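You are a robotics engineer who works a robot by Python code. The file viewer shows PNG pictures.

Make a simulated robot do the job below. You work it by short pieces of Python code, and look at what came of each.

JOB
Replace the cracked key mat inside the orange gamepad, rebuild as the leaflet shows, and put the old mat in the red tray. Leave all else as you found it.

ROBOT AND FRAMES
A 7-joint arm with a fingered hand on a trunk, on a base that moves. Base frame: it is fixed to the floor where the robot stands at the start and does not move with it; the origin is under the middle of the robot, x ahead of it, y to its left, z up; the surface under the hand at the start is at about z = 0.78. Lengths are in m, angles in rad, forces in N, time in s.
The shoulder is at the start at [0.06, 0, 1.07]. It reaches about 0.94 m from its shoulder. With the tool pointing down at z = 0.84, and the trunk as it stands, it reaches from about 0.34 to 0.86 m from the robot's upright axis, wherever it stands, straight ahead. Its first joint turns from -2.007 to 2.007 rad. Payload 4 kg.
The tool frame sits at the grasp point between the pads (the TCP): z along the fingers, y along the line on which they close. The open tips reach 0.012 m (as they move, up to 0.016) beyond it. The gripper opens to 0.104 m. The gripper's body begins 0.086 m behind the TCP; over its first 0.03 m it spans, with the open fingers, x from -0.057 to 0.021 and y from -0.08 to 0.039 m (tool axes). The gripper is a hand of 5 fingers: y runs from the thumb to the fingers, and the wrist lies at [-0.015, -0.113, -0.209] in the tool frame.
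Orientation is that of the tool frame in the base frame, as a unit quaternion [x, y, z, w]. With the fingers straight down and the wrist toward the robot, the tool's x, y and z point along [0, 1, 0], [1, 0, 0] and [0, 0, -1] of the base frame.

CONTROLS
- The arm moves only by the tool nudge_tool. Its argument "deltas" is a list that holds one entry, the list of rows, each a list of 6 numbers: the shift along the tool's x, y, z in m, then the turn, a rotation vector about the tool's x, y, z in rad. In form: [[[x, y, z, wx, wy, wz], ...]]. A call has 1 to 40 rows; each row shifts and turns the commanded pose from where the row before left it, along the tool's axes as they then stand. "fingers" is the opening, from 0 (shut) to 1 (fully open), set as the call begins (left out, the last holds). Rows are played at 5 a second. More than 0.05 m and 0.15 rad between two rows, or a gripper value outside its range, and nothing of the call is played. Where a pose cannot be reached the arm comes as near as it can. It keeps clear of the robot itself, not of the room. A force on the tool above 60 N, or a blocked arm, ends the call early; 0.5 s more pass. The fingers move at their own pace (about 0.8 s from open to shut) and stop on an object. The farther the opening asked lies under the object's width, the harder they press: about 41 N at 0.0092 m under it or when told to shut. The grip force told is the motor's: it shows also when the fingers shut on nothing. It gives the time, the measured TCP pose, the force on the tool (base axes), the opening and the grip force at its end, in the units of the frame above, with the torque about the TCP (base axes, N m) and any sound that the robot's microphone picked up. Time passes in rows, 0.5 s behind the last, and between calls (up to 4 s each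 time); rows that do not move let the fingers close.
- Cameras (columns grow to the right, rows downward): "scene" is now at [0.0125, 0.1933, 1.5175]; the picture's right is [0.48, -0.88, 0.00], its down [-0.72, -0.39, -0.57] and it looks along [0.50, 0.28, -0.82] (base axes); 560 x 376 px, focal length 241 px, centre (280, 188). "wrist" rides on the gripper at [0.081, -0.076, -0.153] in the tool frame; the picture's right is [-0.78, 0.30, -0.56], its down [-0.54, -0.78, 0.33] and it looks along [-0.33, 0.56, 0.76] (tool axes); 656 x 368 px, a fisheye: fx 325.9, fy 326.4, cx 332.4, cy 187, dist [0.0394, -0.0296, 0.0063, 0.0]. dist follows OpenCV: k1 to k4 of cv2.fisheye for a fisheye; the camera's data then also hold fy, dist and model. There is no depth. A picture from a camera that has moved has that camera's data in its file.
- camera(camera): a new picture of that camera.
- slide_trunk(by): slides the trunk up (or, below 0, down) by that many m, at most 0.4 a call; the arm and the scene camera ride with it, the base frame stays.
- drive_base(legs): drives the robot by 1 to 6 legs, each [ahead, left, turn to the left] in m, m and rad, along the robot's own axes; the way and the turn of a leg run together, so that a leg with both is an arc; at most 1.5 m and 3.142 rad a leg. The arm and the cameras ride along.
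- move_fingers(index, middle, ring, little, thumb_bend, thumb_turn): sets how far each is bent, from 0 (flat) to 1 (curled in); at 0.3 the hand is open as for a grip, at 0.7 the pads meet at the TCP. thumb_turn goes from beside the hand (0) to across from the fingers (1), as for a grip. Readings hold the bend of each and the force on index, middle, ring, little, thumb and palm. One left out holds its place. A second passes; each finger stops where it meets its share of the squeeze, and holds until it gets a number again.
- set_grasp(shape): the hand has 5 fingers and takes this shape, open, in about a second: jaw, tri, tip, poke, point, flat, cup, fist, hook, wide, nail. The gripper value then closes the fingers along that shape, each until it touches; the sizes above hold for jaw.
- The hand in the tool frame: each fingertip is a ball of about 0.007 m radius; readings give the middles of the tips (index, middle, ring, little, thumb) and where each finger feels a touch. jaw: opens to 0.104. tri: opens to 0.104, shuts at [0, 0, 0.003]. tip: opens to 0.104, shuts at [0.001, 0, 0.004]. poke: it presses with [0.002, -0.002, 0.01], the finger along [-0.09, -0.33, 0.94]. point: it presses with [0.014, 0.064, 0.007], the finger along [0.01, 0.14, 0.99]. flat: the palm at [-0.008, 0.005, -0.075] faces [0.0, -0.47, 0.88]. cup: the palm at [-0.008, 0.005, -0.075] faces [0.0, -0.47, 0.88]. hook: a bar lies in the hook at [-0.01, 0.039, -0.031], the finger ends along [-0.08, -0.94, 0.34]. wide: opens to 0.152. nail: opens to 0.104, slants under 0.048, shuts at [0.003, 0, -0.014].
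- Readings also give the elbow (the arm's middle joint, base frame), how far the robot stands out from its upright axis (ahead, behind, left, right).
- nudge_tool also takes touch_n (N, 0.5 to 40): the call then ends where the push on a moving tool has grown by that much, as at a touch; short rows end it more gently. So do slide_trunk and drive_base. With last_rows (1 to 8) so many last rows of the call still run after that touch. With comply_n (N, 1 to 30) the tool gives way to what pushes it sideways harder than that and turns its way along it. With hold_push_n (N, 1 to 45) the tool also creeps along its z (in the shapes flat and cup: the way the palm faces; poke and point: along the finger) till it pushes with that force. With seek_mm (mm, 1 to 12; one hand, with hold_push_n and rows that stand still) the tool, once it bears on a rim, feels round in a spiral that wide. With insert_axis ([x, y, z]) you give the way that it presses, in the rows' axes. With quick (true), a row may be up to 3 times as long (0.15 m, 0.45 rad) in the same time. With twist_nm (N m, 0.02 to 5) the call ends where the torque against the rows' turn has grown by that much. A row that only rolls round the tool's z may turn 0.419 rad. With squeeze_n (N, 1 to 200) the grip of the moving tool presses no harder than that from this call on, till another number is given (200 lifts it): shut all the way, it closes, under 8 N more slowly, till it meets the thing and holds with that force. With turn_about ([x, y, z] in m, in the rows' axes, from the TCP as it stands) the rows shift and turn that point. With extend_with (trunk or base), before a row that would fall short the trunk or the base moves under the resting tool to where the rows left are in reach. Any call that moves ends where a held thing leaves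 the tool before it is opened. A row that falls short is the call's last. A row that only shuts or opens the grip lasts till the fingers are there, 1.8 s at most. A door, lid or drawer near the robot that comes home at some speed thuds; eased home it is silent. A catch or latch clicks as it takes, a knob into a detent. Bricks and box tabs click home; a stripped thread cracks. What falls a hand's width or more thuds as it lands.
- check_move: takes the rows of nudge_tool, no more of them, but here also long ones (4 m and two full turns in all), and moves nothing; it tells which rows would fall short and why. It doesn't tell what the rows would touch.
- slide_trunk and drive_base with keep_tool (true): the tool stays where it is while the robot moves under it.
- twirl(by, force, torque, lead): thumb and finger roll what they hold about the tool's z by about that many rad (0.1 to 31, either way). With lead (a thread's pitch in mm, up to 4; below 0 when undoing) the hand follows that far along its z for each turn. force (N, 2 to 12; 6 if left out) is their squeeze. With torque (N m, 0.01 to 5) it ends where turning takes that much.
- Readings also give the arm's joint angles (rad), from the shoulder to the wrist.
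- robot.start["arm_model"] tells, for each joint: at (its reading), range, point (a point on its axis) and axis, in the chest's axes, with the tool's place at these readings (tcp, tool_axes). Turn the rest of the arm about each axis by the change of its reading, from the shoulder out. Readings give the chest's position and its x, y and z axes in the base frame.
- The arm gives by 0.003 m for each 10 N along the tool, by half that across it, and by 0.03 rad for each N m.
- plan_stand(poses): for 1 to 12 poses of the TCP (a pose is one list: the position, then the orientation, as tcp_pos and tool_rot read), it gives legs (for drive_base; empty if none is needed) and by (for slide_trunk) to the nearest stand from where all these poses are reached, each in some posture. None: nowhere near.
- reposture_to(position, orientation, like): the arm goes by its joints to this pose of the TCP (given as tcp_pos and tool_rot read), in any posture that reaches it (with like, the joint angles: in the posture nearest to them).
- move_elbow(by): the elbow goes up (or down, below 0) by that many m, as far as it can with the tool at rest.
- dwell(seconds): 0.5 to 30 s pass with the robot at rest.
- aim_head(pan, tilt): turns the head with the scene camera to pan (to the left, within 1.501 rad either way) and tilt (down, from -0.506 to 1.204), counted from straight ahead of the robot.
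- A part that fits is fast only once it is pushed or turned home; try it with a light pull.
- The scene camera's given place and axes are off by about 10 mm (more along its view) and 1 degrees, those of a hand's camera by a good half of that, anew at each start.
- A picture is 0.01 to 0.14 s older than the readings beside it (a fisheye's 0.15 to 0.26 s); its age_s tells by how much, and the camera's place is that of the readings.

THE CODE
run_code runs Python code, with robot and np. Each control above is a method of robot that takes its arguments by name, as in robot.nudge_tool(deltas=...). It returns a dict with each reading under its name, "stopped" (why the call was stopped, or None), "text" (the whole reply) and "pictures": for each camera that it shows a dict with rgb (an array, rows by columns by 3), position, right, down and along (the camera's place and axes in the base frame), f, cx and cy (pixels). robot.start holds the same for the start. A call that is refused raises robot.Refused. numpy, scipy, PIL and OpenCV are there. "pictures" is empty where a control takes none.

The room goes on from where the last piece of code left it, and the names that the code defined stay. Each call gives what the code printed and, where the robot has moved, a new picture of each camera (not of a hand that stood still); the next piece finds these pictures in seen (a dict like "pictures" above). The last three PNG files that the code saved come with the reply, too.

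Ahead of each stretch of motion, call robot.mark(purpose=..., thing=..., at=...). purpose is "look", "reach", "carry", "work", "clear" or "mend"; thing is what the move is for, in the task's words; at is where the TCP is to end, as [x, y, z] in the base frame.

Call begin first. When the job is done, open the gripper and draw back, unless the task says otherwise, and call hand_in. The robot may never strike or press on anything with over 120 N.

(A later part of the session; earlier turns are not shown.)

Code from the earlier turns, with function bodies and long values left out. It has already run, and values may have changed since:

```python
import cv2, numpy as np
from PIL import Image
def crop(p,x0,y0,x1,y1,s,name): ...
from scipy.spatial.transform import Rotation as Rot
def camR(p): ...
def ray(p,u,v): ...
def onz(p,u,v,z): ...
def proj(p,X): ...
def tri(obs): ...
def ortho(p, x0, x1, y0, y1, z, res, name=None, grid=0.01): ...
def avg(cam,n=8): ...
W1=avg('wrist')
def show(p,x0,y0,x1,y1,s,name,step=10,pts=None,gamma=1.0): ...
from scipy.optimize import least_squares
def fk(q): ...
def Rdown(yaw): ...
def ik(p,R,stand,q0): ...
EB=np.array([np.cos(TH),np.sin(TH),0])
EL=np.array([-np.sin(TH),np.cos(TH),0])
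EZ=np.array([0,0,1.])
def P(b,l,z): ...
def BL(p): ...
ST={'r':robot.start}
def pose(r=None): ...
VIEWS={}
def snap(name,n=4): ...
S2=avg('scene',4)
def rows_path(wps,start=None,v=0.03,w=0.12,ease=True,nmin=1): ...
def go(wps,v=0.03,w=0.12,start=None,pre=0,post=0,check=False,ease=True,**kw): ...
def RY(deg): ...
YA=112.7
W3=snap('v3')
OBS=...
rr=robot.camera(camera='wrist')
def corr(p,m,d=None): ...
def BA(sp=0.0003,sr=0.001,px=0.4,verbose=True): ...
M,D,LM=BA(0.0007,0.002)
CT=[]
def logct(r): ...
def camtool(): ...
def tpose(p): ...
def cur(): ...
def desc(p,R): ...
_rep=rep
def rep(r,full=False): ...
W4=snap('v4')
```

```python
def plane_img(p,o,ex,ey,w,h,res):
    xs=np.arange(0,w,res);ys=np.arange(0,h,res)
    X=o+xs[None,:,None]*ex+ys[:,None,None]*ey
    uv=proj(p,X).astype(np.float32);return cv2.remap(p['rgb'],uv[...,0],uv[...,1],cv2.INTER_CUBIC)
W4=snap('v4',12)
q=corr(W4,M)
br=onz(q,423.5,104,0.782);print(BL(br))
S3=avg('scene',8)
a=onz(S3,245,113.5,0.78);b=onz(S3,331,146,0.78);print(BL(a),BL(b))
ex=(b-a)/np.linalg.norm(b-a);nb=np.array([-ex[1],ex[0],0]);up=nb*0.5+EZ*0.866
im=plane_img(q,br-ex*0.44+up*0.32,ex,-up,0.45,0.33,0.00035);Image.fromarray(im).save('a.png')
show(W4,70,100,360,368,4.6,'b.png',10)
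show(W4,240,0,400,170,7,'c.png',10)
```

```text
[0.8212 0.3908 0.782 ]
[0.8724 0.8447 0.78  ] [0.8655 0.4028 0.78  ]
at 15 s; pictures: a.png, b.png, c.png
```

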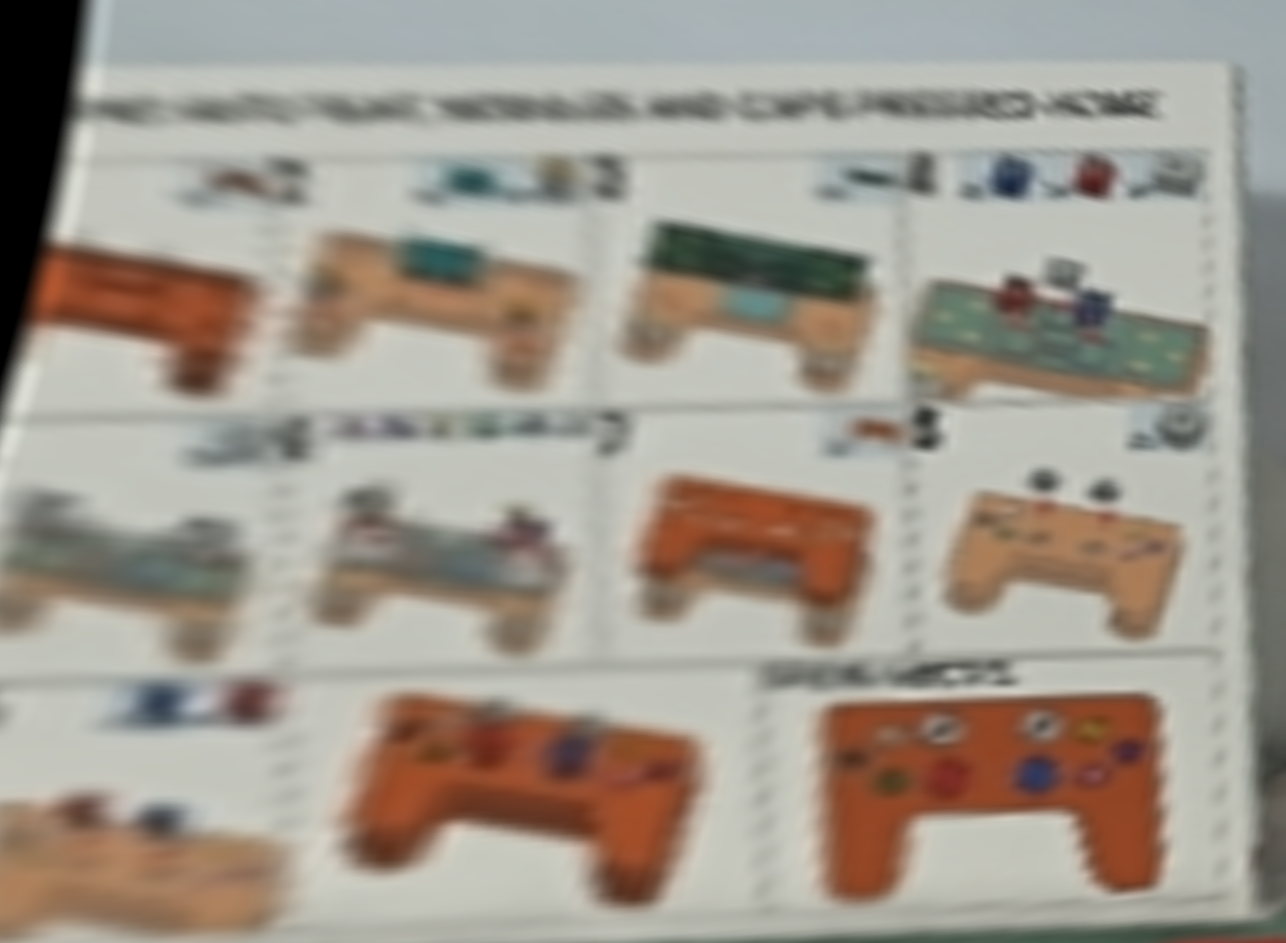

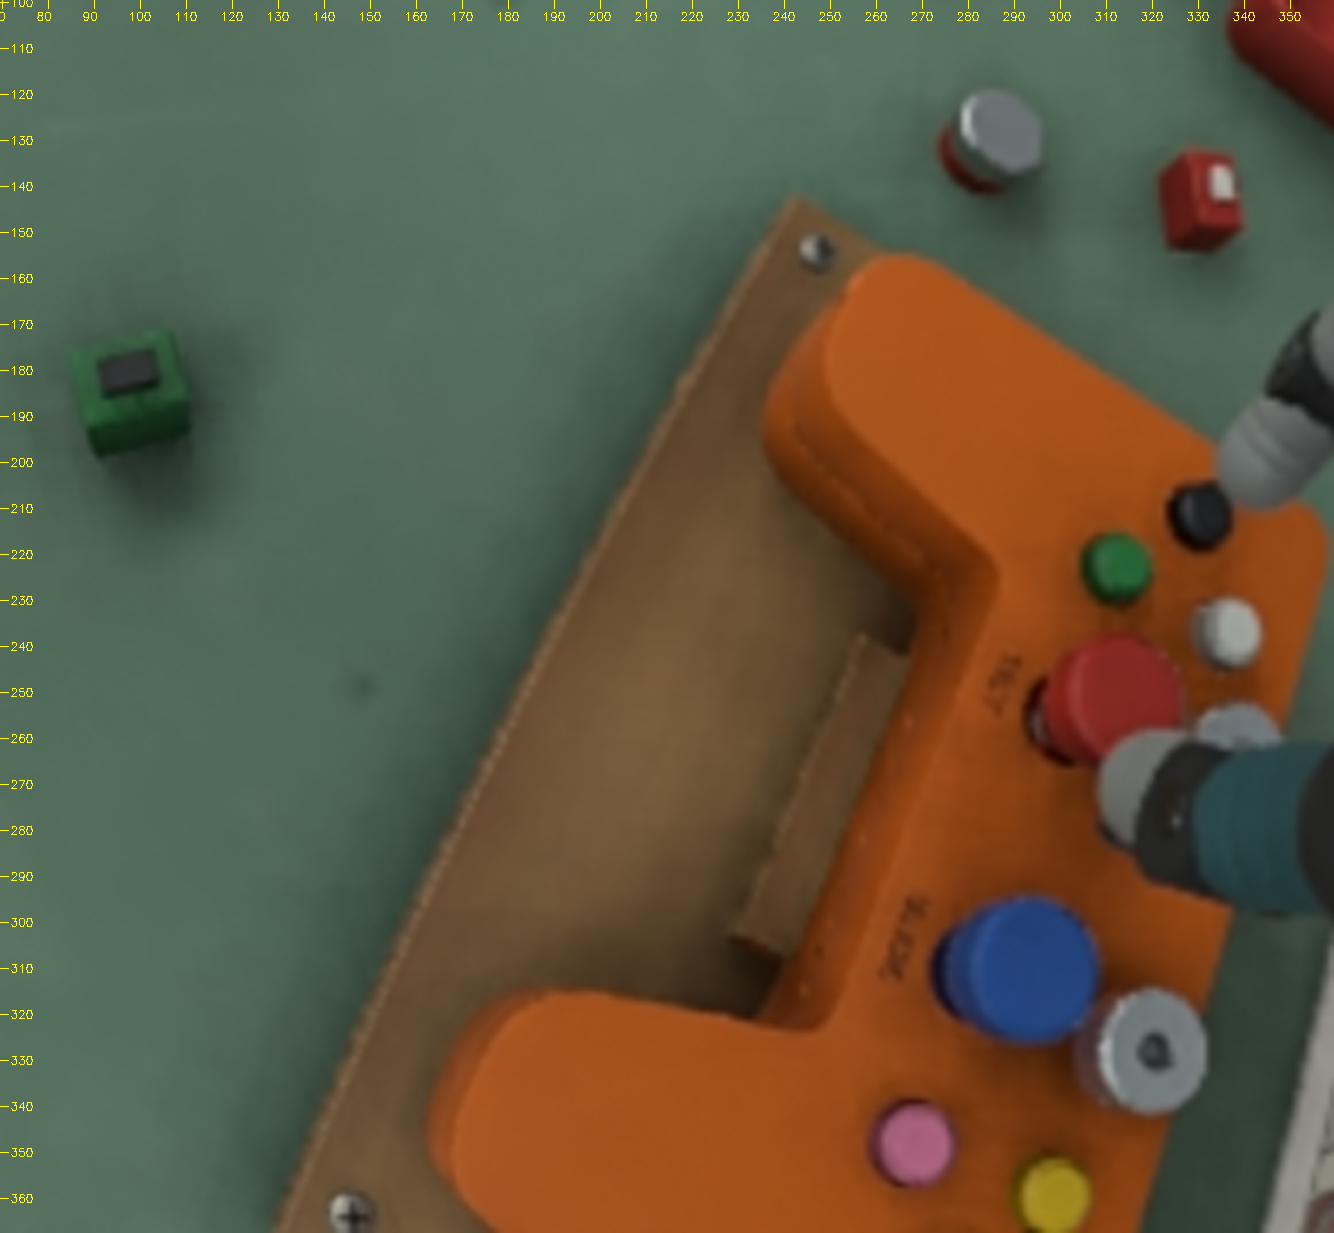

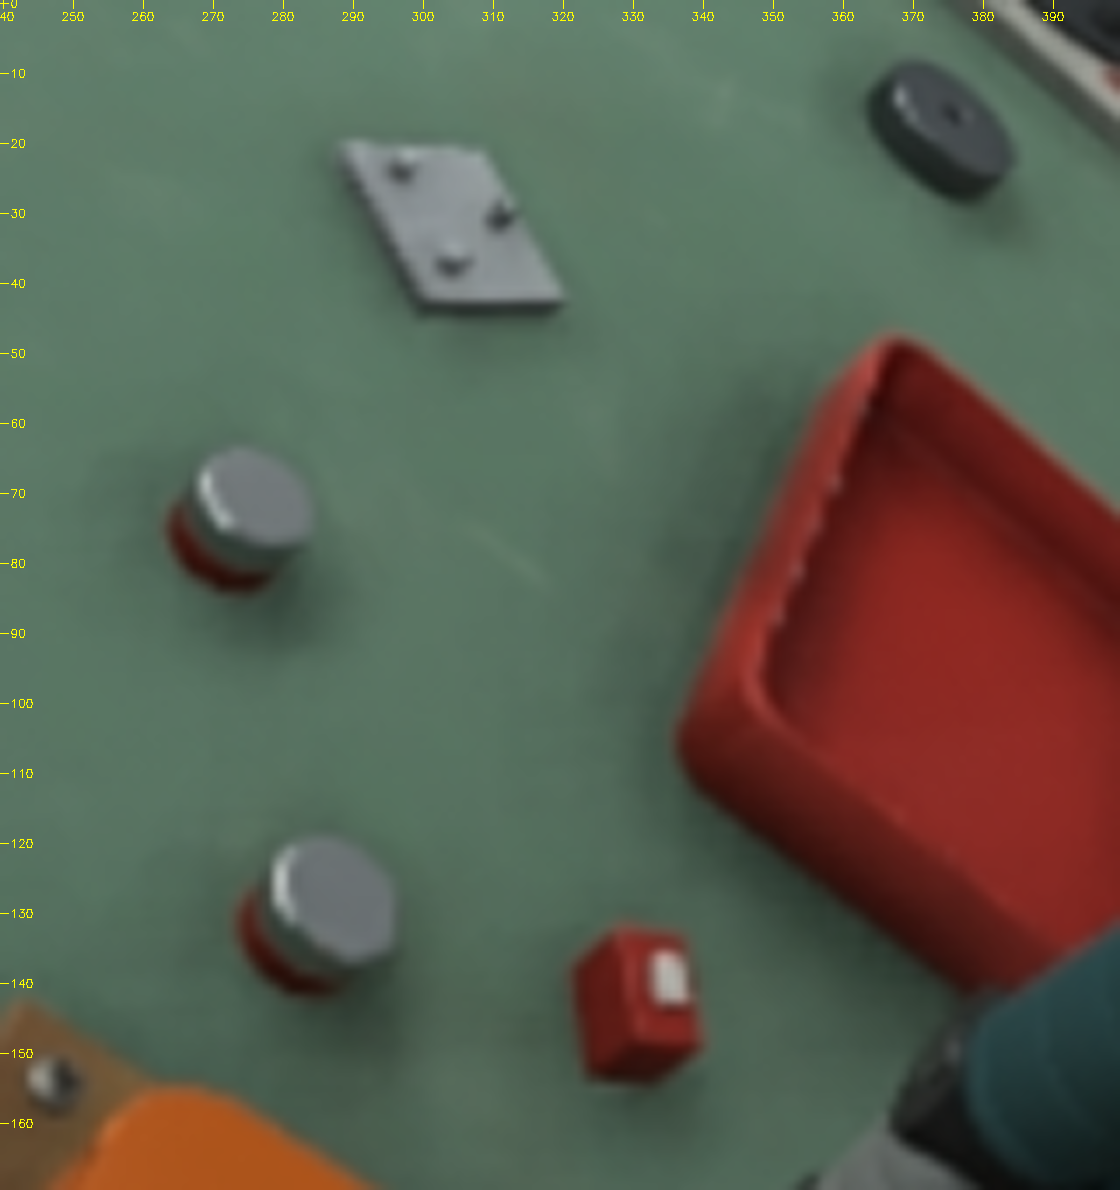

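```python
OBS['v4']=dict(s1=(247.3,153.9),s2=(146,363.2),black=(331.6,211.3),white=(338,236.6),green=(313.4,222.3),nutR=(321,327.9),pink=(269,348),yellow=(299,359.5),capR=(314.6,250.3),capB=(295,310),m1=(287.3,128),m2=(276,70.4),redw=(335.3,139.3),spot2=(148.4,248.7),gchip=(97.5,180.5),mc1=(308.8,21),mc2=(320.6,42.3),mc3=(299.5,42.3),mc4=(288,19.6),spot1=(178.5,98))
OBS['v4']['mc1'],OBS['v4']['mc2'],OBS['v4']['mc3'],OBS['v4']['mc4']=(308.8,21),(320.6,42.3),(299.5,42.3),(288,19.6)
M,D,LM=BA(1e-5,1e-5)
M,D,LM=BA(0.0007,0.002)
for n in LM: print(n,BL(LM[n]))
def tipsw(p):
    t,R=tpose(p);return t+p['tips']@R.T
def circ(c,r,n=40,ax=None):
    a=np.linspace(0,2*np.pi,n,endpoint=False)
    if ax is None: return np.asarray(c)+r*(np.cos(a)[:,None]*EB+np.sin(a)[:,None]*EL)
    ax=ax/np.linalg.norm(ax);u=np.cross(ax,[0.3,0.5,0.1]);u/=np.linalg.norm(u);v=np.cross(ax,u);return np.asarray(c)+r*(np.cos(a)[:,None]*u+np.sin(a)[:,None]*v)
ims=[]
for v in ['drive','v3','v4']:
    p=VIEWS[v];q=corr(p,M);tp=tipsw(p);row=[]
    for i in (0,4):
        uv=proj(q,tp[i]);print(v,i,uv)
        row.append(show(p,int(uv[0])-25,int(uv[1])-25,int(uv[0])+25,int(uv[1])+25,8,None,5,pts=proj(q,circ(tp[i],0.007,30,tp[i]-q['position'])),gamma=0.7))
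    ims.append(np.vstack(row))
Image.fromarray(np.hstack(ims)).save('a.png')
```

```text
mount [-0.0028  0.016  -0.009   0.0239  0.0103  0.0028] cost 237.5124600350331
start [ 0. -0. -0. -0. -0. -0.] rms 0.49 [('black', [0.8, 0.8]), ('leaf', [-0.9, -0.2]), ('s1', [0.9, -0.4]), ('s2', [0.1, -1.1])]
drive [-0.  0. -0.  0.  0.  0.] rms 0.86 [('black', [-0.5, -1.0]), ('gchip', [-2.6, -0.3]), ('s1', [-0.9, -0.2]), ('s2', [-0.7, -1.6]), ('spot1', [-1.3, 0.3]), ('spot2', [-2.5, -1.1])]
v3 [-0. -0. -0. -0. -0.  0.] rms 0.95 [('black', [0.2, 0.9]), ('gchip', [0.2, 1.5]), ('m1', [-0.8, 1.8]), ('m2', [-1.0, 1.6]), ('mc1', [-1.7, 0.5]), ('mc2', [-1.5, 0.5]), ('mc3', [-0.9, 0.7]), ('mc4', [-1.7, 0.8]), ('pink', [0.9, -0.4]), ('redw', [-0.8, 1.6]), ('s1', [-0.4, 1.9]), ('spot1', [-0.4, 2.2]), ('spot2', [0.8, 1.2]), ('yellow', [1.6, -0.2])]
v4 [-0.  0.  0.  0.  0. -0.] rms 1.13 [('black', [0.3, -1.1]), ('m1', [1.2, -0.5]), ('m2', [2.1, -0.2]), ('mc1', [2.5, -0.1]), ('mc2', [2.7, -0.0]), ('mc3', [3.5, -0.1]), ('mc4', [2.8, -0.1]), ('redw', [1.0, -0.4]), ('s2', [-1.4, 0.1]), ('spot1', [1.9, -0.4])]
mount [-0.004   0.0086 -0.0067  0.0059  0.0076 -0.0018] cost 39.86988226183833
start [ 0.      0.0003 -0.     -0.      0.0001  0.0022] rms 0.20 []
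drive [-0.0003  0.0004 -0.      0.0009  0.      0.0014] rms 0.18 []
v3 [ 0.0009 -0.0014 -0.0004 -0.0024 -0.0009  0.0009] rms 0.16 []
v4 [-0.0005  0.0003  0.0004  0.0017  0.0012 -0.0194] rms 0.16 []
bear [0.8008 0.1536 0.7846]
black [0.7136 0.0982 0.8269]
capB [0.7038 0.0087 0.8422]
capR [0.7022 0.0524 0.8441]
gchip [0.5461 0.031  0.796 ]
green [0.7015 0.0802 0.8276]
leaf [0.793  0.0801 0.7849]
m1 [0.6563 0.1746 0.7917]
m2 [0.6149 0.2319 0.7924]
mc1 [0.6102 0.3632 0.7837]
mc2 [0.6407 0.338  0.7843]
mc3 [0.6185 0.3108 0.7837]
mc4 [0.5876 0.3347 0.7845]
nutL [0.7278 0.0553 0.8385]
nutR [0.7289 0.0055 0.8384]
pink [ 0.7018 -0.0194  0.8285]
purple [ 0.7142 -0.0373  0.8278]
redw [0.7059 0.196  0.796 ]
s1 [0.6352 0.1238 0.7912]
s2 [ 0.6367 -0.0636  0.7908]
s3 [0.7499 0.1243 0.7921]
spot1 [0.5536 0.1416 0.7787]
spot2 [0.6036 0.0126 0.778 ]
white [0.7255 0.0803 0.8282]
yellow [ 0.7255 -0.0197  0.8288]
drive 0 [359.5314 163.2684]
drive 4 [304.0268 328.9641]
v3 0 [349.3765 186.3872]
v3 4 [313.4554 294.5718]
v4 0 [343.6062 201.7708]
v4 4 [320.5171 273.4204]
at 15 s; pictures: a.png
```

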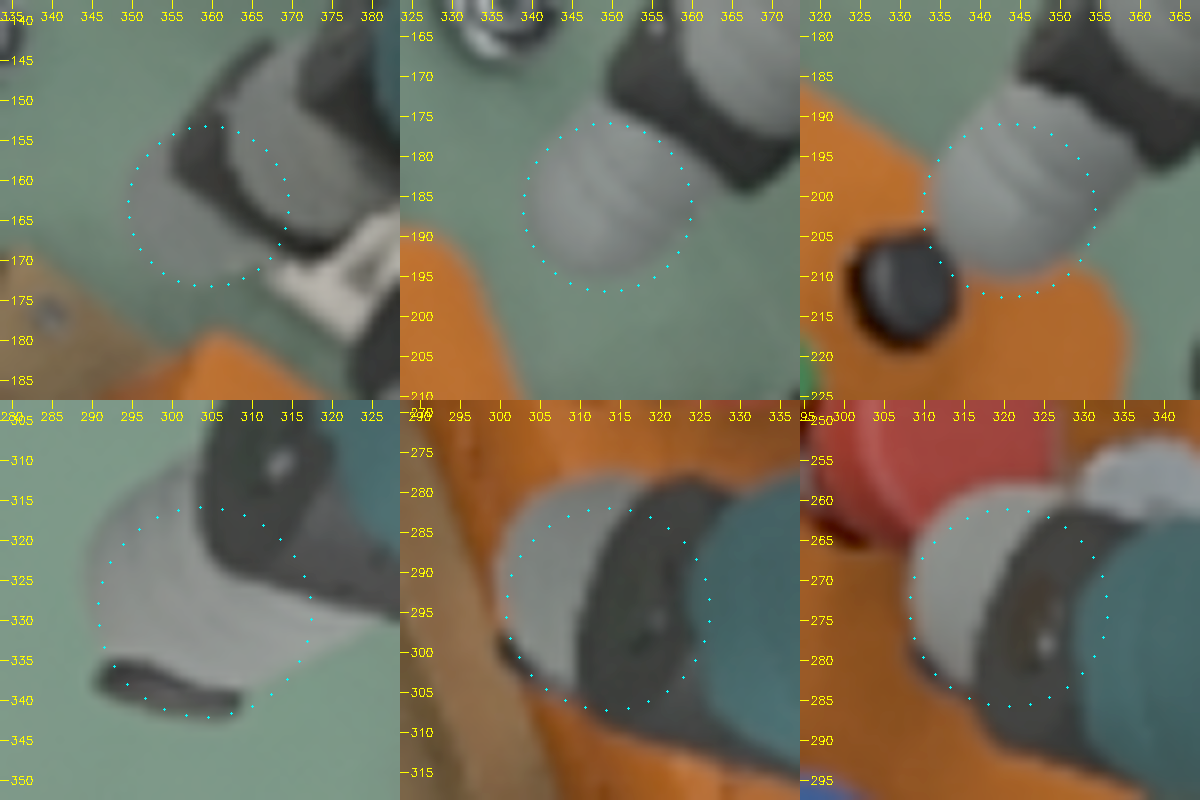

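```python
M,D,LM=BA(0.003,0.02)
for n in ('s1','s2','s3','spot1','spot2','capR','capB','nutL','nutR'): print(n,BL(LM[n]))
g2=cv2.cvtColor(S2['rgb'],cv2.COLOR_RGB2GRAY).astype(np.float32);g3=cv2.cvtColor(S3['rgb'],cv2.COLOR_RGB2GRAY).astype(np.float32)
print(cv2.phaseCorrelate(g2[30:200,100:330],g3[30:200,100:330]))
for s in (S2,S3): print(s['position'],s['right'],s['along'])
print(ST['r']['text'])
q=np.array(ST['r']['joint angles']);T=fk(q);C=np.array(ST['r']['chest axes']).T
print('fk',desc(np.array(ST['r']['chest position'])+C@T[:3,3],C@T[:3,:3]))
for c in CT: print(c[0],Rot.from_matrix(c[1]@camtool()[1].T).as_rotvec())
```

```text
mount [-0.0027  0.0047 -0.0041  0.0003  0.0014 -0.0004] cost 15.122131485564228
start [-0.0004  0.0032  0.     -0.0045  0.0017  0.0073] rms 0.19 []
drive [-0.001  -0.0002  0.0005 -0.0036 -0.0007  0.0047] rms 0.15 []
v3 [ 0.0014 -0.0031 -0.0009  0.0019 -0.0009  0.005 ] rms 0.14 []
v4 [ 0.0001  0.0001  0.0003  0.0078  0.0012 -0.0183] rms 0.15 []
s1 [0.6349 0.1254 0.7946]
s2 [ 0.6362 -0.0589  0.795 ]
s3 [0.7481 0.1261 0.7946]
spot1 [0.5546 0.1428 0.7826]
spot2 [0.6037 0.0159 0.7823]
capR [0.7009 0.055  0.8469]
capB [0.7025 0.0121 0.8449]
nutL [0.7262 0.058  0.8409]
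nutR [0.7274 0.009  0.8406]
((-0.2645816286504612, 0.214312334495375), 0.977832703060574)
[0.01   0.2679 1.5175] [ 0.7793 -0.6266  0.0004] [ 0.3603  0.4477 -0.8184]
[0.0121 0.2667 1.519 ] [ 0.7793 -0.6266 -0.0012] [ 0.3592  0.4483 -0.8185]
time: 14.5
tcp_pos: [0.6218, 0.3174, 0.8805]
tool_rot: [-0.195, 0.981, 0.0, -0.001]
wrist_force: [0.2, 0.6, -0.3]
wrist_torque: [0.01, 0.0, 0.02]
finger_gap: 0.0356
grip_force: 0.1
shape: tip
bend: [0.56, 0.93, 0.95, 0.96, 0.58, 1.0]
finger forces: [0.0, 0.1, 0.1, 0.1, 0.1, 0.0]
fingertips: [[0.0002, 0.0252, 0.0049], [-0.0088, -0.0037, -0.0466], [-0.025, -0.0074, -0.0553], [-0.0352, -0.0082, -0.0624], [0.0, -0.0262, 0.0032]]
joint angles: [0.822, 1.375, 1.363, 1.285, -0.695, 1.206, -1.311]
elbow: [0.4429, -0.0359, 1.139]
joints allow a turn about the tool's z of: [4.887, -1.745]
trunk travel left (down, up): [-0.65, 0.34]
robot x, y, heading: [0.0703, 0.0859, 0.392]
stands out: [0.659, 0.276, 0.276, 0.329]
chest position: [0.0743, 0.0846, 1.0712]
chest axes: [[0.9242, 0.382, -0.002], [-0.382, 0.9242, 0.0003], [0.0019, 0.0005, 1.0]]
head pan, tilt: [0.501, 0.956]
fk bl [0.6945 0.0508 0.8808] yaw 112.58 zax(bl) [ 0.0006  0.0011 -1.    ]
[ 0.0818 -0.077  -0.1545] [0.0019 0.0005 0.0002]
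[ 0.0795 -0.0777 -0.1525] [-0.0013 -0.0009 -0.0008]
[ 0.0827 -0.0765 -0.1533] [-0.0006  0.0005  0.0006]
at 15 s; pictures: none, as the robot has not moved
```

```python
M,D,LM=BA(0.0007,0.002,verbose=False)
M=M.copy();M[0]+=0.0003;M[1]+=0.00055
CAM_T,CAM_R=camtool();CAM_T=np.array([0.081,-0.0763,-0.1532])
MT=CAM_T+CAM_R@M[:3];MR=CAM_R@Rot.from_rotvec(M[3:]).as_matrix()   # true camera in tool frame
print(MT,MR.T)
def setcam(p,pos,R):
    q=dict(p);q['position']=np.array(pos);q['right'],q['down'],q['along']=R.T;return q
def pnp(q,X,uv,sp=0.004,sr=0.02,px=0.3):
    R0=camR(q);U,_,Vt=np.linalg.svd(R0);R0=U@Vt
    def mk(d): return setcam(q,q['position']+d[:3],Rot.from_rotvec(d[3:]).as_matrix()@R0)
    s=least_squares(lambda d:np.r_[((proj(mk(d),X)-uv)/px).ravel(),d[:3]/sp,d[3:]/sr],np.zeros(6),x_scale=0.001,loss='cauchy',f_scale=2.5)
    q2=mk(s.x);return q2,proj(q2,X)-uv
FIX={}
for v in OBS:
    ns=[n for n in OBS[v] if n in LM]
    FIX[v],e=pnp(corr(VIEWS[v],M,D[v]),np.array([LM[n] for n in ns]),np.array([OBS[v][n] for n in ns]))
def toolof(q):
    R=camR(q)@MR.T;return q['position']-R@MT,R
for v in FIX: print(v,desc(*toolof(FIX[v])),'| read',desc(*tpose(VIEWS[v])))
def patch(q,X,r,res):
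    g=np.arange(-r,r+res/2,res);G=X-g[:,None,None]*EB-g[None,:,None]*EL
    uv=proj(q,G).astype(np.float32)
    ok=uv[...,0].min()>0 and uv[...,0].max()<655 and uv[...,1].min()>0 and uv[...,1].max()<367
    return cv2.remap(q['rgb'].astype(np.float32),uv[...,0],uv[...,1],cv2.INTER_CUBIC,borderMode=cv2.BORDER_REPLICATE),ok
def match(qref,q,X,r,srch,res=0.0003):
    r=round(r/res)*res;srch=round(srch/res)*res
    T,ok=patch(qref,X,r,res);I,ok2=patch(q,X,r+srch,res)
    if not ok or not patch(q,X,r,r)[1]: return None,0
    c=cv2.matchTemplate(I,T,cv2.TM_CCOEFF_NORMED);i,j=np.unravel_index(c.argmax(),c.shape)
    if not(0<i<c.shape[0]-1 and 0<j<c.shape[1]-1): return None,0
    di=0.5*(c[i-1,j]-c[i+1,j])/(c[i-1,j]-2*c[i,j]+c[i+1,j]);dj=0.5*(c[i,j-1]-c[i,j+1])/(c[i,j-1]-2*c[i,j]+c[i,j+1])
    n=(c.shape[0]-1)/2
    return X-(i+di-n)*res*EB-(j+dj-n)*res*EL,c[i,j]
RAD=dict(s1=.005,s2=.005,s3=.0045,spot1=.007,spot2=.006,m1=.009,m2=.009,redw=.005,gchip=.0065,bear=.009,black=.006,white=.006,green=.006,pink=.006,yellow=.006,purple=.006,nutL=.008,nutR=.008,capB=.0095,capR=.0095,mc1=.006,mc2=.006,mc3=.006,mc4=.006)
REFS={n:[v for v in OBS if n in OBS[v]] for n in RAD}
def locate(name,n=4,verbose=True,thr=0.8,p=None):
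    if p is None: p=snap(name,n)
    q0=corr(p,M)
    if 'dR' in ST: q=setcam(q0,q0['position']+ST['dp'],ST['dR']@camR(q0))
    else: q=q0
    for srch in (0.009,0.002):
        ns=[];uv=[]
        for k in RAD:
            X=LM[k];d=(q['position']-X)/np.linalg.norm(q['position']-X)
            v=max(REFS[k],key=lambda v:d@(FIX[v]['position']-X)/np.linalg.norm(FIX[v]['position']-X))
            Y,c=match(FIX[v],q,X,RAD[k],srch)
            if Y is not None and c>thr: ns.append(k);uv.append(proj(q,Y))
        q,e=pnp(q,np.array([LM[k] for k in ns]),np.array(uv))
    FIX[name]=q;ST['dp']=q['position']-q0['position'];ST['dR']=camR(q)@np.linalg.inv(camR(q0));ST['fix']=toolof(q);ST['q']=q
    ST['lastobs']=dict(zip(ns,uv))
    if verbose: print(name,'FIX',desc(*toolof(q)),'dp',BL(ST['dp']),'dR',Rot.from_matrix(ST['dR']).as_rotvec(),'\n   ',' '.join('%s:%.1f'%(k,np.linalg.norm(x)) for k,x in zip(ns,e)))
    return q
q0=corr(W4,M);ST['dp']=FIX['v4']['position']-q0['position'];ST['dR']=camR(FIX['v4'])@np.linalg.inv(camR(q0))
q=locate('v4b')
def over(q,X,ctr,half,s,name,gamma=0.8):
    uv=proj(q,ctr);return show(q,int(uv[0])-half,int(uv[1])-half,int(uv[0])+half,int(uv[1])+half,s,name,10,pts=proj(q,np.vstack(X)) if X is not None else None,gamma=gamma)
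def capmodel(c): return [circ(c,0.009),circ(c-0.005*EZ,0.009),circ(c-0.016*EZ,0.007)]
ims=[over(FIX['v4'],capmodel(LM['capB']),LM['capB'],30,10,None),over(FIX['v3'],capmodel(LM['capR']),LM['capR'],30,10,None),over(FIX['start'],capmodel(LM['capB']),LM['capB'],30,10,None),over(FIX['start'],capmodel(LM['capR']),LM['capR'],30,10,None)]
Image.fromarray(np.vstack([np.hstack(ims[:2]),np.hstack(ims[2:])])).save('a.png')
def orthoBL(q,b0,b1,l0,l1,z,res,name=None,grid=0.01,gamma=1.0,pts=None):
    bs=np.arange(b1,b0,-res);ls=np.arange(l1,l0,-res)
    X=bs[:,None,None]*EB+ls[None,:,None]*EL+z*EZ
    uv=proj(q,X).astype(np.float32);im=cv2.remap(q['rgb'],uv[...,0],uv[...,1],cv2.INTER_CUBIC)
    if gamma!=1: im=(255*(im/255.)**gamma).astype(np.uint8)
    for g in np.arange(np.ceil(b0/grid)*grid,b1,grid):
        r=int(round((b1-g)/res));cv2.line(im,(0,r),(10,r),(255,255,0),1);cv2.putText(im,'%.0f'%(g*1000),(12,r+4),0,0.38,(255,255,0),1)
    for g in np.arange(np.ceil(l0/grid)*grid,l1,grid):
        c=int(round((l1-g)/res));cv2.line(im,(c,0),(c,10),(255,255,0),1);cv2.putText(im,'%.0f'%(g*1000),(c-10,22),0,0.38,(255,255,0),1)
    if pts is not None:
        for x in np.reshape(pts,(-1,3)): cv2.circle(im,(int(round((l1-x@EL)/res)),int(round((b1-x@EB)/res))),1,(0,255,255),-1)
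    if name: Image.fromarray(im).save(name)
    return im
orthoBL(FIX['start'],0.46,0.82,-0.30,0.25,0.779,0.00045,'b.png',0.02)
```

```text
[ 0.0812 -0.0882 -0.1532] [[-0.7722  0.2934 -0.5636]
 [-0.5385 -0.7729  0.3355]
 [-0.3372  0.5626  0.7549]]
start bl [ 0.5018 -0.0547  0.9547] yaw 0.14 zax(bl) [-0.0023  0.0011 -1.    ] | read bl [ 0.5009 -0.0556  0.9546] yaw -0.01 zax(bl) [-0.0016  0.0012 -1.    ]
drive bl [0.5831 0.1895 0.9534] yaw 22.55 zax(bl) [ 0.0018 -0.0016 -1.    ] | read bl [0.5831 0.188  0.9537] yaw 22.47 zax(bl) [-0.0003 -0.002  -1.    ]
v3 bl [0.6583 0.0686 0.9163] yaw 67.10 zax(bl) [ 0.0014 -0.0019 -1.    ] | read bl [0.6583 0.07   0.9168] yaw 67.01 zax(bl) [ 0.0018 -0.0004 -1.    ]
v4 bl [0.6942 0.0524 0.8814] yaw 111.51 zax(bl) [-0.0014  0.0038 -1.    ] | read bl [0.6937 0.0531 0.8807] yaw 112.65 zax(bl) [-0.0018  0.002  -1.    ]
v4b FIX bl [0.6942 0.0524 0.8814] yaw 111.51 zax(bl) [-0.0013  0.0038 -1.    ] dp [-0.0012  0.0009  0.0005] dR [ 0.0018  0.0003 -0.02  ] 
    s1:0.0 spot1:0.0 spot2:0.0 m1:0.0 m2:0.0 redw:0.0 gchip:0.0 black:0.0 white:0.0 green:0.0 pink:0.0 nutR:0.0 capB:0.0 capR:0.0 mc1:0.0 mc2:0.0 mc3:0.0 mc4:0.0
at 15 s; pictures: a.png, b.png
```

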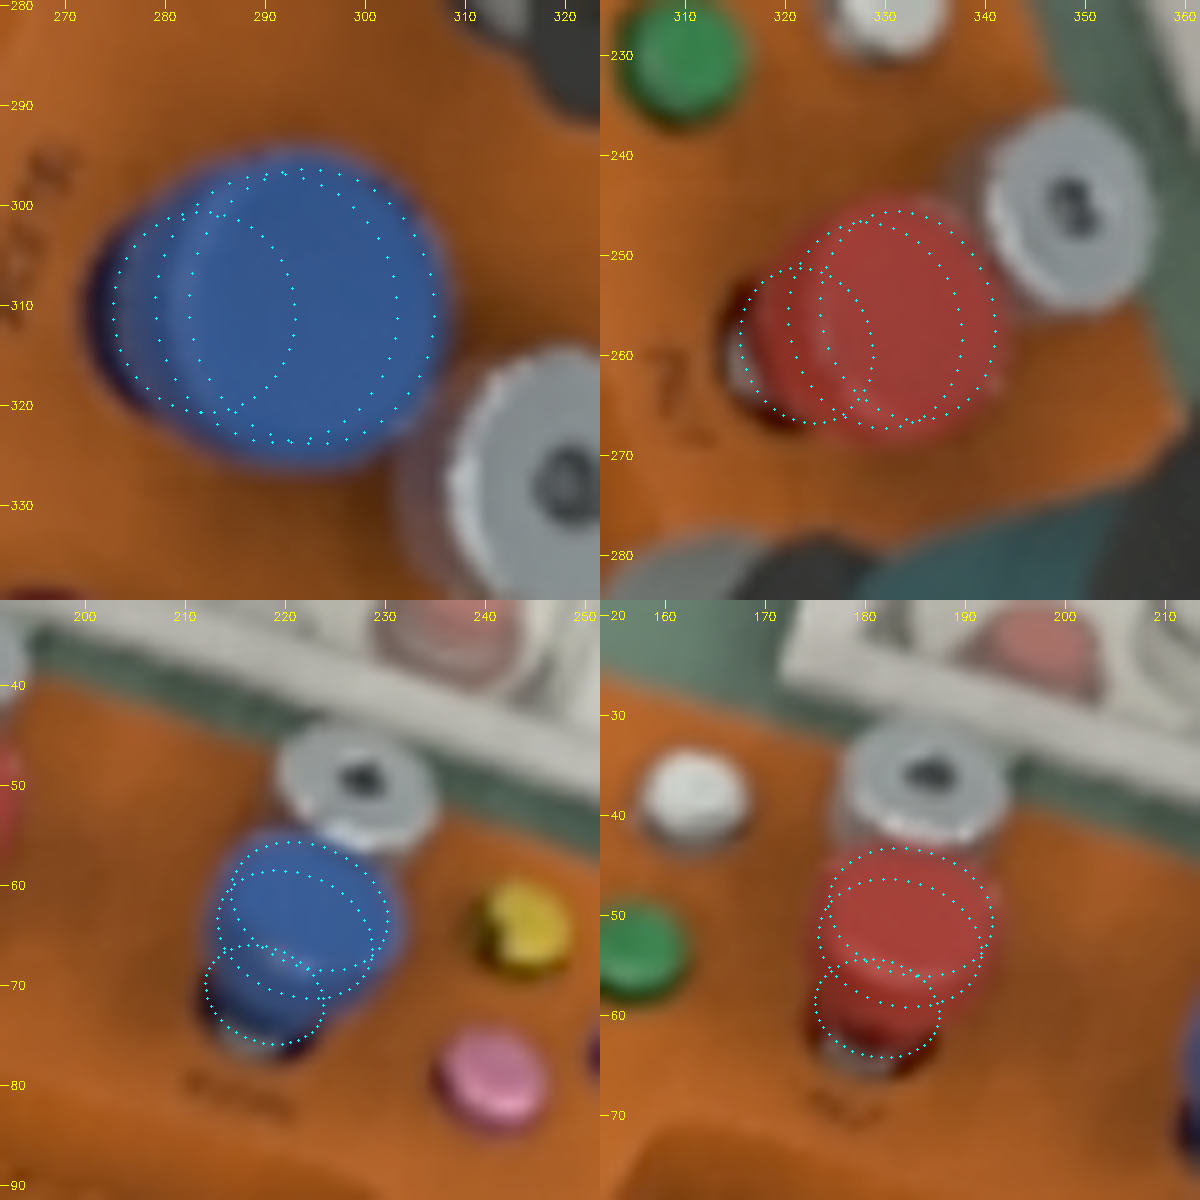

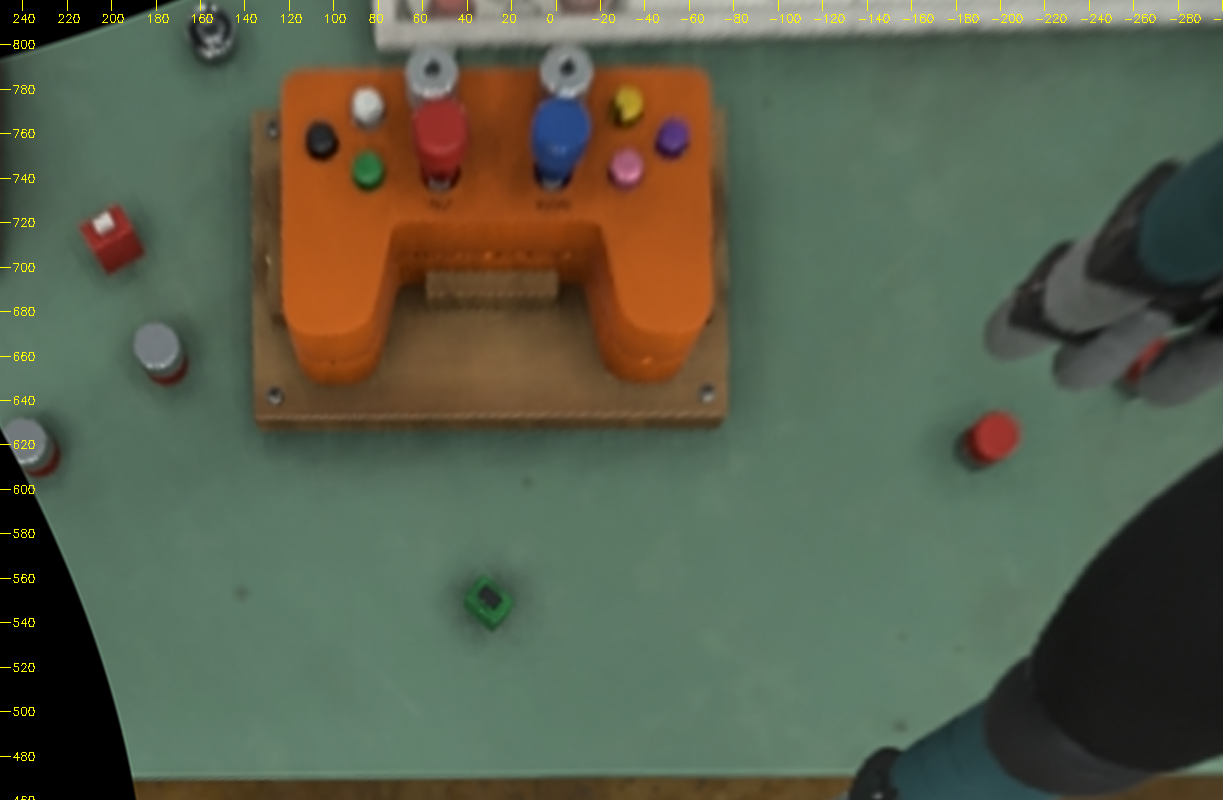

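```python
rep(robot.dwell(seconds=0.5))
q=locate('v4c')
print(VIEWS['v4c']['age_s'],np.abs(VIEWS['v4c']['rgb'].astype(float)-VIEWS['v4b']['rgb']).mean())
```

```text
t 15.0 bl [0.6963 0.0531 0.8806] yaw 112.49 zax [-0.0004  0.002  -1.    ] F [-0.4, 0.3, -0.2] T [-0.03, 0.0, -0.01] gap 0.0356 grip 0.0 ff [0.0, 0.0, 0.0, 0.0, 0.0, 0.1] stop None
    mean force: [0.02, 0.29, 0.23]
    true bl [0.6939 0.0533 0.8809] yaw 112.63 zax(bl) [-0.0015  0.0013 -1.    ]
v4c FIX bl [0.6953 0.0516 0.8808] yaw 112.77 zax(bl) [ 0.0003  0.0035 -1.    ] dp [ 0.0014 -0.0021 -0.0004] dR [ 0.0027 -0.0008  0.0024] 
    s1:0.3 spot1:0.1 spot2:0.1 m1:0.5 m2:0.3 redw:0.1 gchip:0.1 black:0.1 white:0.1 green:0.1 pink:0.1 nutR:0.1 capB:0.1 capR:1.8 mc1:0.2 mc2:0.2 mc3:0.4 mc4:0.2
0.212 5.296174940349947
at 15 s; pictures: scene, wrist
```

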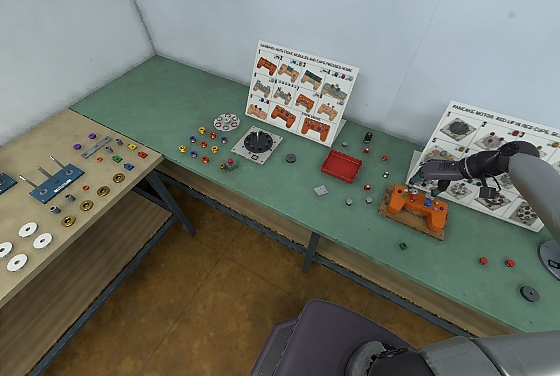

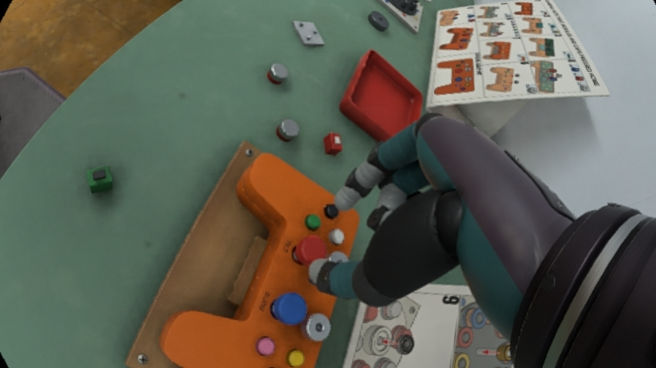

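```python
OBS['v4c']={k:tuple(v) for k,v in ST['lastobs'].items() if k!='capR'}
LOOSE={'v3':(0.002,0.008),'v4':(0.004,0.03)}
def prior(p):
    t1,R1=tpose(p);t=(t1+p['tcp'])/2;R=Rot.from_matrix([R1,p['R']]).mean().as_matrix();return t,R
TIPOBS=[('drive',0,(359.2,162.2)),('v3',0,(348.6,185.5)),('v4',0,(343.4,200.8)),('drive',4,(303.3,327.8)),('v3',4,(312.9,293.5)),('v4',4,(320,272.5))]
def BA2(verbose=True,px=0.3):
    global MT,MR,LM,M
    vs=list(OBS);names=sorted({n for v in vs for n in OBS[v]});names=[n for n in names if sum(n in OBS[v] for v in vs)>=2]
    X0=np.array([LM[n] if n in LM else tri([(FIX[v],*OBS[v][n]) for v in vs if n in OBS[v]])[0] for n in names])
    idx={v:[i for i,n in enumerate(names) if n in OBS[v]] for v in vs};uv={v:np.array([OBS[v][names[i]] for i in idx[v]]) for v in vs}
    pri={v:prior(VIEWS[v]) for v in vs};sig=np.array([[LOOSE.get(v,(0.0007,0.0015))[0]]*3+[LOOSE.get(v,(0.0007,0.0015))[1]]*3 for v in vs])
    def mnt(m): return CAM_T+CAM_R@m[:3],CAM_R@Rot.from_rotvec(m[3:]).as_matrix()
    def cam(v,m,d):
        mt,mr=mnt(m);t,R=pri[v];t=t+d[:3];R=Rot.from_rotvec(d[3:]).as_matrix()@R;return setcam(VIEWS[v],t+R@mt,R@mr)
    def f(x):
        m=x[:6];D=x[6:6+6*len(vs)].reshape(-1,6);X=x[6+6*len(vs):].reshape(-1,3);o=[]
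        for j,v in enumerate(vs): o.append(((proj(cam(v,m,D[j]),X[idx[v]])-uv[v])/px).ravel())
        mt,mr=mnt(m);qt=setcam(W1,mt,mr)
        for v,i,u in TIPOBS: o.append((proj(qt,VIEWS[v]['tips'][i])-u)/1.0)
        return np.r_[np.concatenate(o),m[:3]/0.007,m[3:]/0.008,(D/sig).ravel()]
    s=least_squares(f,np.r_[M,np.zeros(6*len(vs)),X0.ravel()],x_scale=0.001,loss='soft_l1',f_scale=2)
    x=s.x;M=x[:6];D=x[6:6+6*len(vs)].reshape(-1,6);X=x[6+6*len(vs):].reshape(-1,3);MT,MR=mnt(M);LM.update(zip(names,X))
    C=np.linalg.inv(s.jac.T@s.jac)
    if verbose: print('M',M,'MT',MT,'sd',np.sqrt(np.diag(C)[:6]))
    for j,v in enumerate(vs):
        FIX[v]=cam(v,M,D[j]);e=proj(FIX[v],X[idx[v]])-uv[v]
        if verbose: print(v,BL(D[j][:3]),D[j][3:],'rms %.2f'%np.sqrt((e**2).mean()),[(names[i],np.round(ee,1).tolist()) for i,ee in zip(idx[v],e) if np.abs(ee).max()>0.8])
    if verbose: print('tips',[np.round(proj(setcam(W1,MT,MR),VIEWS[v]['tips'][i])-u,1).tolist() for v,i,u in TIPOBS])
BA2()
for n in LM: print(n,BL(LM[n]))
print(desc(*toolof(FIX['v4c'])))
```

```text
M [-0.0038  0.0086 -0.0082  0.0043  0.0067 -0.003 ] MT [ 0.0821 -0.0887 -0.1545] sd [0.0004 0.0007 0.0009 0.0028 0.002  0.0027]
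start [0.0003 0.0005 0.0001] [0.     0.0001 0.0006] rms 0.20 []
drive [-0.      0.      0.0001] [-0.     -0.0002 -0.0001] rms 0.16 []
v3 [-0.0002 -0.0009 -0.001 ] [-0.0001 -0.001  -0.001 ] rms 0.14 []
v4 [-0.0013  0.0006  0.0006] [ 0.0019 -0.0009 -0.0225] rms 0.14 []
v4c [-0.0002 -0.0004 -0.0001] [ 0.0003  0.     -0.0002] rms 0.11 []
tips [[-0.1, 0.8], [0.4, 0.4], [-0.2, 0.4], [0.3, -0.5], [0.2, -0.3], [0.1, -0.3]]
bear [0.8    0.1533 0.7852]
black [0.7123 0.0981 0.8281]
capB [0.7021 0.0088 0.8437]
capR [0.7006 0.0523 0.8458]
gchip [0.545  0.0312 0.798 ]
green [0.6999 0.0801 0.8291]
leaf [0.7917 0.0798 0.7859]
m1 [0.6556 0.1744 0.7927]
m2 [0.6143 0.2319 0.7929]
mc1 [0.61   0.3637 0.7835]
mc2 [0.6405 0.3384 0.7842]
mc3 [0.6181 0.311  0.7837]
mc4 [0.5874 0.3353 0.7843]
nutL [0.7261 0.0552 0.84  ]
nutR [0.7273 0.0055 0.8397]
pink [ 0.7002 -0.0193  0.8299]
purple [ 0.7125 -0.037   0.8292]
redw [0.7051 0.1958 0.7967]
s1 [0.6341 0.1236 0.7926]
s2 [ 0.6349 -0.0631  0.7929]
s3 [0.7489 0.124  0.793 ]
spot1 [0.5528 0.1415 0.7799]
spot2 [0.6022 0.0128 0.78  ]
white [0.7241 0.0801 0.8295]
yellow [ 0.7239 -0.0196  0.83  ]
bl [0.6949 0.0528 0.8806] yaw 112.55 zax(bl) [-0.0005  0.0019 -1.    ]
at 15 s; pictures: none, as the robot has not moved
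```

```python
ST['cmd']=toolof(FIX['v4c']);ST['dp']=np.zeros(3);ST['dR']=np.eye(3)
REFS={n:[v for v in OBS if n in OBS[v] and v!='v4'] for n in RAD}
def rep(r,full=False):
    ST['r']=r;p,R=pose(r)
    print('t',r['time'],'bl',BL(p),'yaw %.1f'%np.degrees(np.arctan2(R[1,1],R[0,1])),'zax',BL(R[:,2])[:2],'F',BL(r['wrist_force']).round(1),'T',BL(r['wrist_torque']).round(2),'gap',r['finger_gap'],'grip',r['grip_force'],'ff',[r['finger forces'][i] for i in (0,4)],'tips',r['fingertips'][0],r['fingertips'][4],'stop',r['stopped'])
    known=('time','tcp_pos','tool_rot','wrist_force','wrist_torque','finger_gap','grip_force','shape','bend','finger forces','fingertips','joint angles','elbow','trunk travel','robot x','stands out','chest ','head pan','joints allow')
    for ln in r['text'].split('\n'):
        if full or not ln.startswith(known): print('   ',ln)
    return r
def locate(name,n=4,verbose=True,thr=0.8,dwell=True,setcmd=False):
    if dwell: ST['r']=robot.dwell(seconds=0.5)
    p=snap(name,n);t,R=prior(p);q=setcam(p,t+R@MT,R@MR);q0=q
    for srch in (0.005,0.0015):
        ns=[];uv=[]
        for k in RAD:
            X=LM[k];d=(q['position']-X)/np.linalg.norm(q['position']-X)
            v=max(REFS[k],key=lambda v:d@(FIX[v]['position']-X)/np.linalg.norm(FIX[v]['position']-X))
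            Y,c=match(FIX[v],q,X,RAD[k],srch)
            if Y is not None and c>thr: ns.append(k);uv.append(proj(q,Y))
        X=np.array([LM[k] for k in ns]).reshape(-1,3);uv=np.array(uv).reshape(-1,2)
        def mk(d):
            R2=Rot.from_rotvec(d[3:]).as_matrix()@R;return setcam(p,t+d[:3]+R2@MT,R2@MR)
        s=least_squares(lambda d:np.r_[((proj(mk(d),X)-uv)/0.3).ravel(),d[:3]/0.0008,d[3:]/0.0015],np.zeros(6),x_scale=0.001,loss='cauchy',f_scale=2.5)
        q=mk(s.x);e=proj(q,X)-uv
    FIX[name]=q;ST['fix']=toolof(q);ST['q']=q;ST['lastobs']=dict(zip(ns,uv));q['obs']={k:tuple(u) for k,u,x in zip(ns,uv,e) if np.linalg.norm(x)<0.9}
    if verbose: print(name,'FIX',desc(*toolof(q)),'d',BL(s.x[:3]),'vs cmd',BL(ST['fix'][0]-ST['cmd'][0]),'\n   ',' '.join('%s:%.1f'%(k,np.linalg.norm(x)) for k,x in zip(ns,e)))
    if setcmd: ST['cmd']=ST['fix']
    return q
def mv(wps,**kw): return go(wps,start=ST['cmd'],**kw)
def tipmodel(q):
    t,R=toolof(q);tp=t+q['tips']@R.T
    return [circ(tp[i],0.007,24,tp[i]-q['position']) for i in (0,4)]+[tp[[0,4]]]
RA=RY(YA)
CAPR=P(0.7006,0.0523,0.846)
robot.mark(purpose='reach',thing='red cap',at=CAPR.tolist())
mv([(CAPR+0.016*EZ,RA),(CAPR,RA)],v=[0.01,0.006],fingers=0.27,touch_n=3)
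q=locate('r1')
over(q,[circ(LM['capR'],0.0102)]+tipmodel(q),CAPR,55,10,'a.png')
```

```text
t 16.9 bl [0.7006 0.0521 0.8463] yaw 112.5 zax [-0.002   0.0004] F [-0.6  0.3 -0.4] T [-0.02  0.02  0.04] gap 0.026 grip 0.1 ff [0.0, 0.0] tips [-0.0001, 0.0206, 0.0038] [-0.0002, -0.0225, 0.0035] stop None
r1 FIX bl [0.7011 0.0523 0.8461] yaw 112.48 zax(bl) [-0.0013  0.0011 -1.    ] d [-0.0002 -0.0008  0.    ] vs cmd [ 0.0005 -0.      0.0001] 
    s1:0.2 spot1:0.0 spot2:0.3 m1:0.3 m2:0.6 redw:0.3 gchip:0.1 white:1.1 pink:0.2 nutR:0.1 capB:0.2 mc2:0.0 mc3:0.5
at 17 s; pictures: scene, wrist, a.png
```

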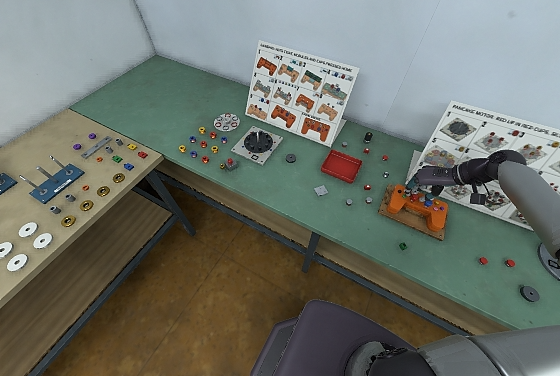

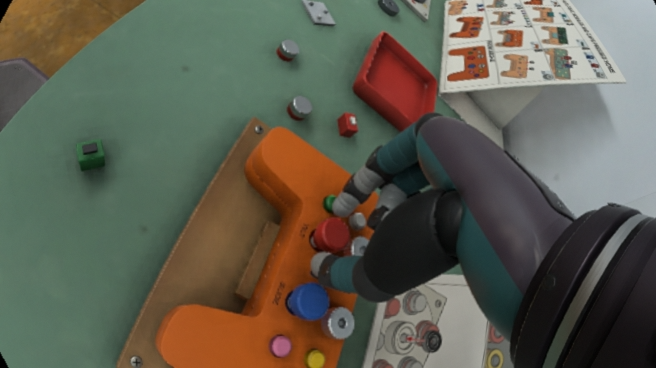

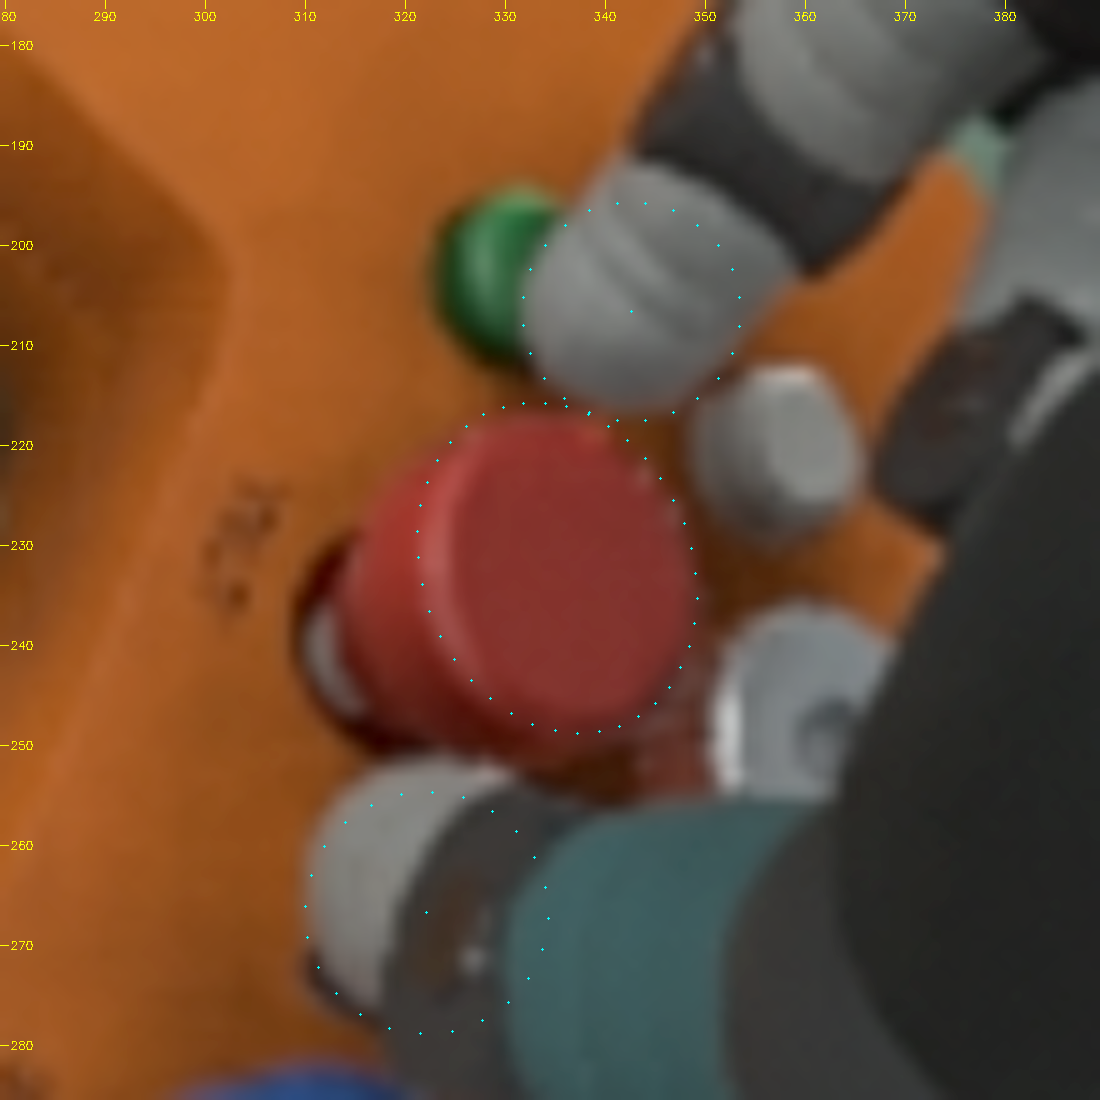

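```python
CAPR=P(0.7004,0.0525,0.8445)
robot.mark(purpose='work',thing='red cap',at=(CAPR+0.02*EZ).tolist())
r=mv([(CAPR,RA)],fingers=0.0,squeeze_n=20,post=4)
q=locate('r2')
over(q,[circ(LM['capR'],0.0102)]+tipmodel(q),CAPR,55,10,'a.png')
r=mv([(CAPR+0.006*EZ,RA)],v=0.0015,ease=False,touch_n=18)
```

```text
t 19.0 bl [0.7009 0.0528 0.8439] yaw 112.4 zax [0.0004 0.002 ] F [ 1.3 -0.3 -0.6] T [-0.04 -0.01  0.01] gap 0.018 grip 9.0 ff [8.2, 8.3] tips [0.0002, 0.0137, 0.0041] [-0.0002, -0.0158, 0.0021] stop None
    mean force: [-0.14, 0.14, 0.48]
    touch: [[-0.0001, 0.0093, 0.0045], -, -, -, [-0.0008, -0.0108, 0.0031]]
r2 FIX bl [0.7006 0.0522 0.8443] yaw 112.46 zax(bl) [-0.0012  0.0017 -1.    ] d [-0.0002 -0.0008  0.0002] vs cmd [ 0.0002 -0.0003 -0.0002] 
    s1:0.1 spot1:0.1 spot2:0.3 m1:0.3 m2:0.5 redw:0.1 gchip:0.1 white:1.5 pink:0.5 nutR:0.4 capB:0.2 mc2:0.1 mc3:0.3
t 20.9 bl [0.7012 0.0519 0.8498] yaw 112.4 zax [-0.002   0.0004] F [ 0.3 -1.1 -3. ] T [-0.01 -0.03  0.03] gap 0.0165 grip 19.3 ff [11.9, 12.4] tips [0.0013, 0.014, 0.0043] [-0.0002, -0.0158, 0.0021] stop None
    touch: [[-0.0002, 0.0097, 0.004], -, -, -, [-0.0008, -0.0114, 0.0025]]
at 21 s; pictures: scene, wrist, a.png
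```

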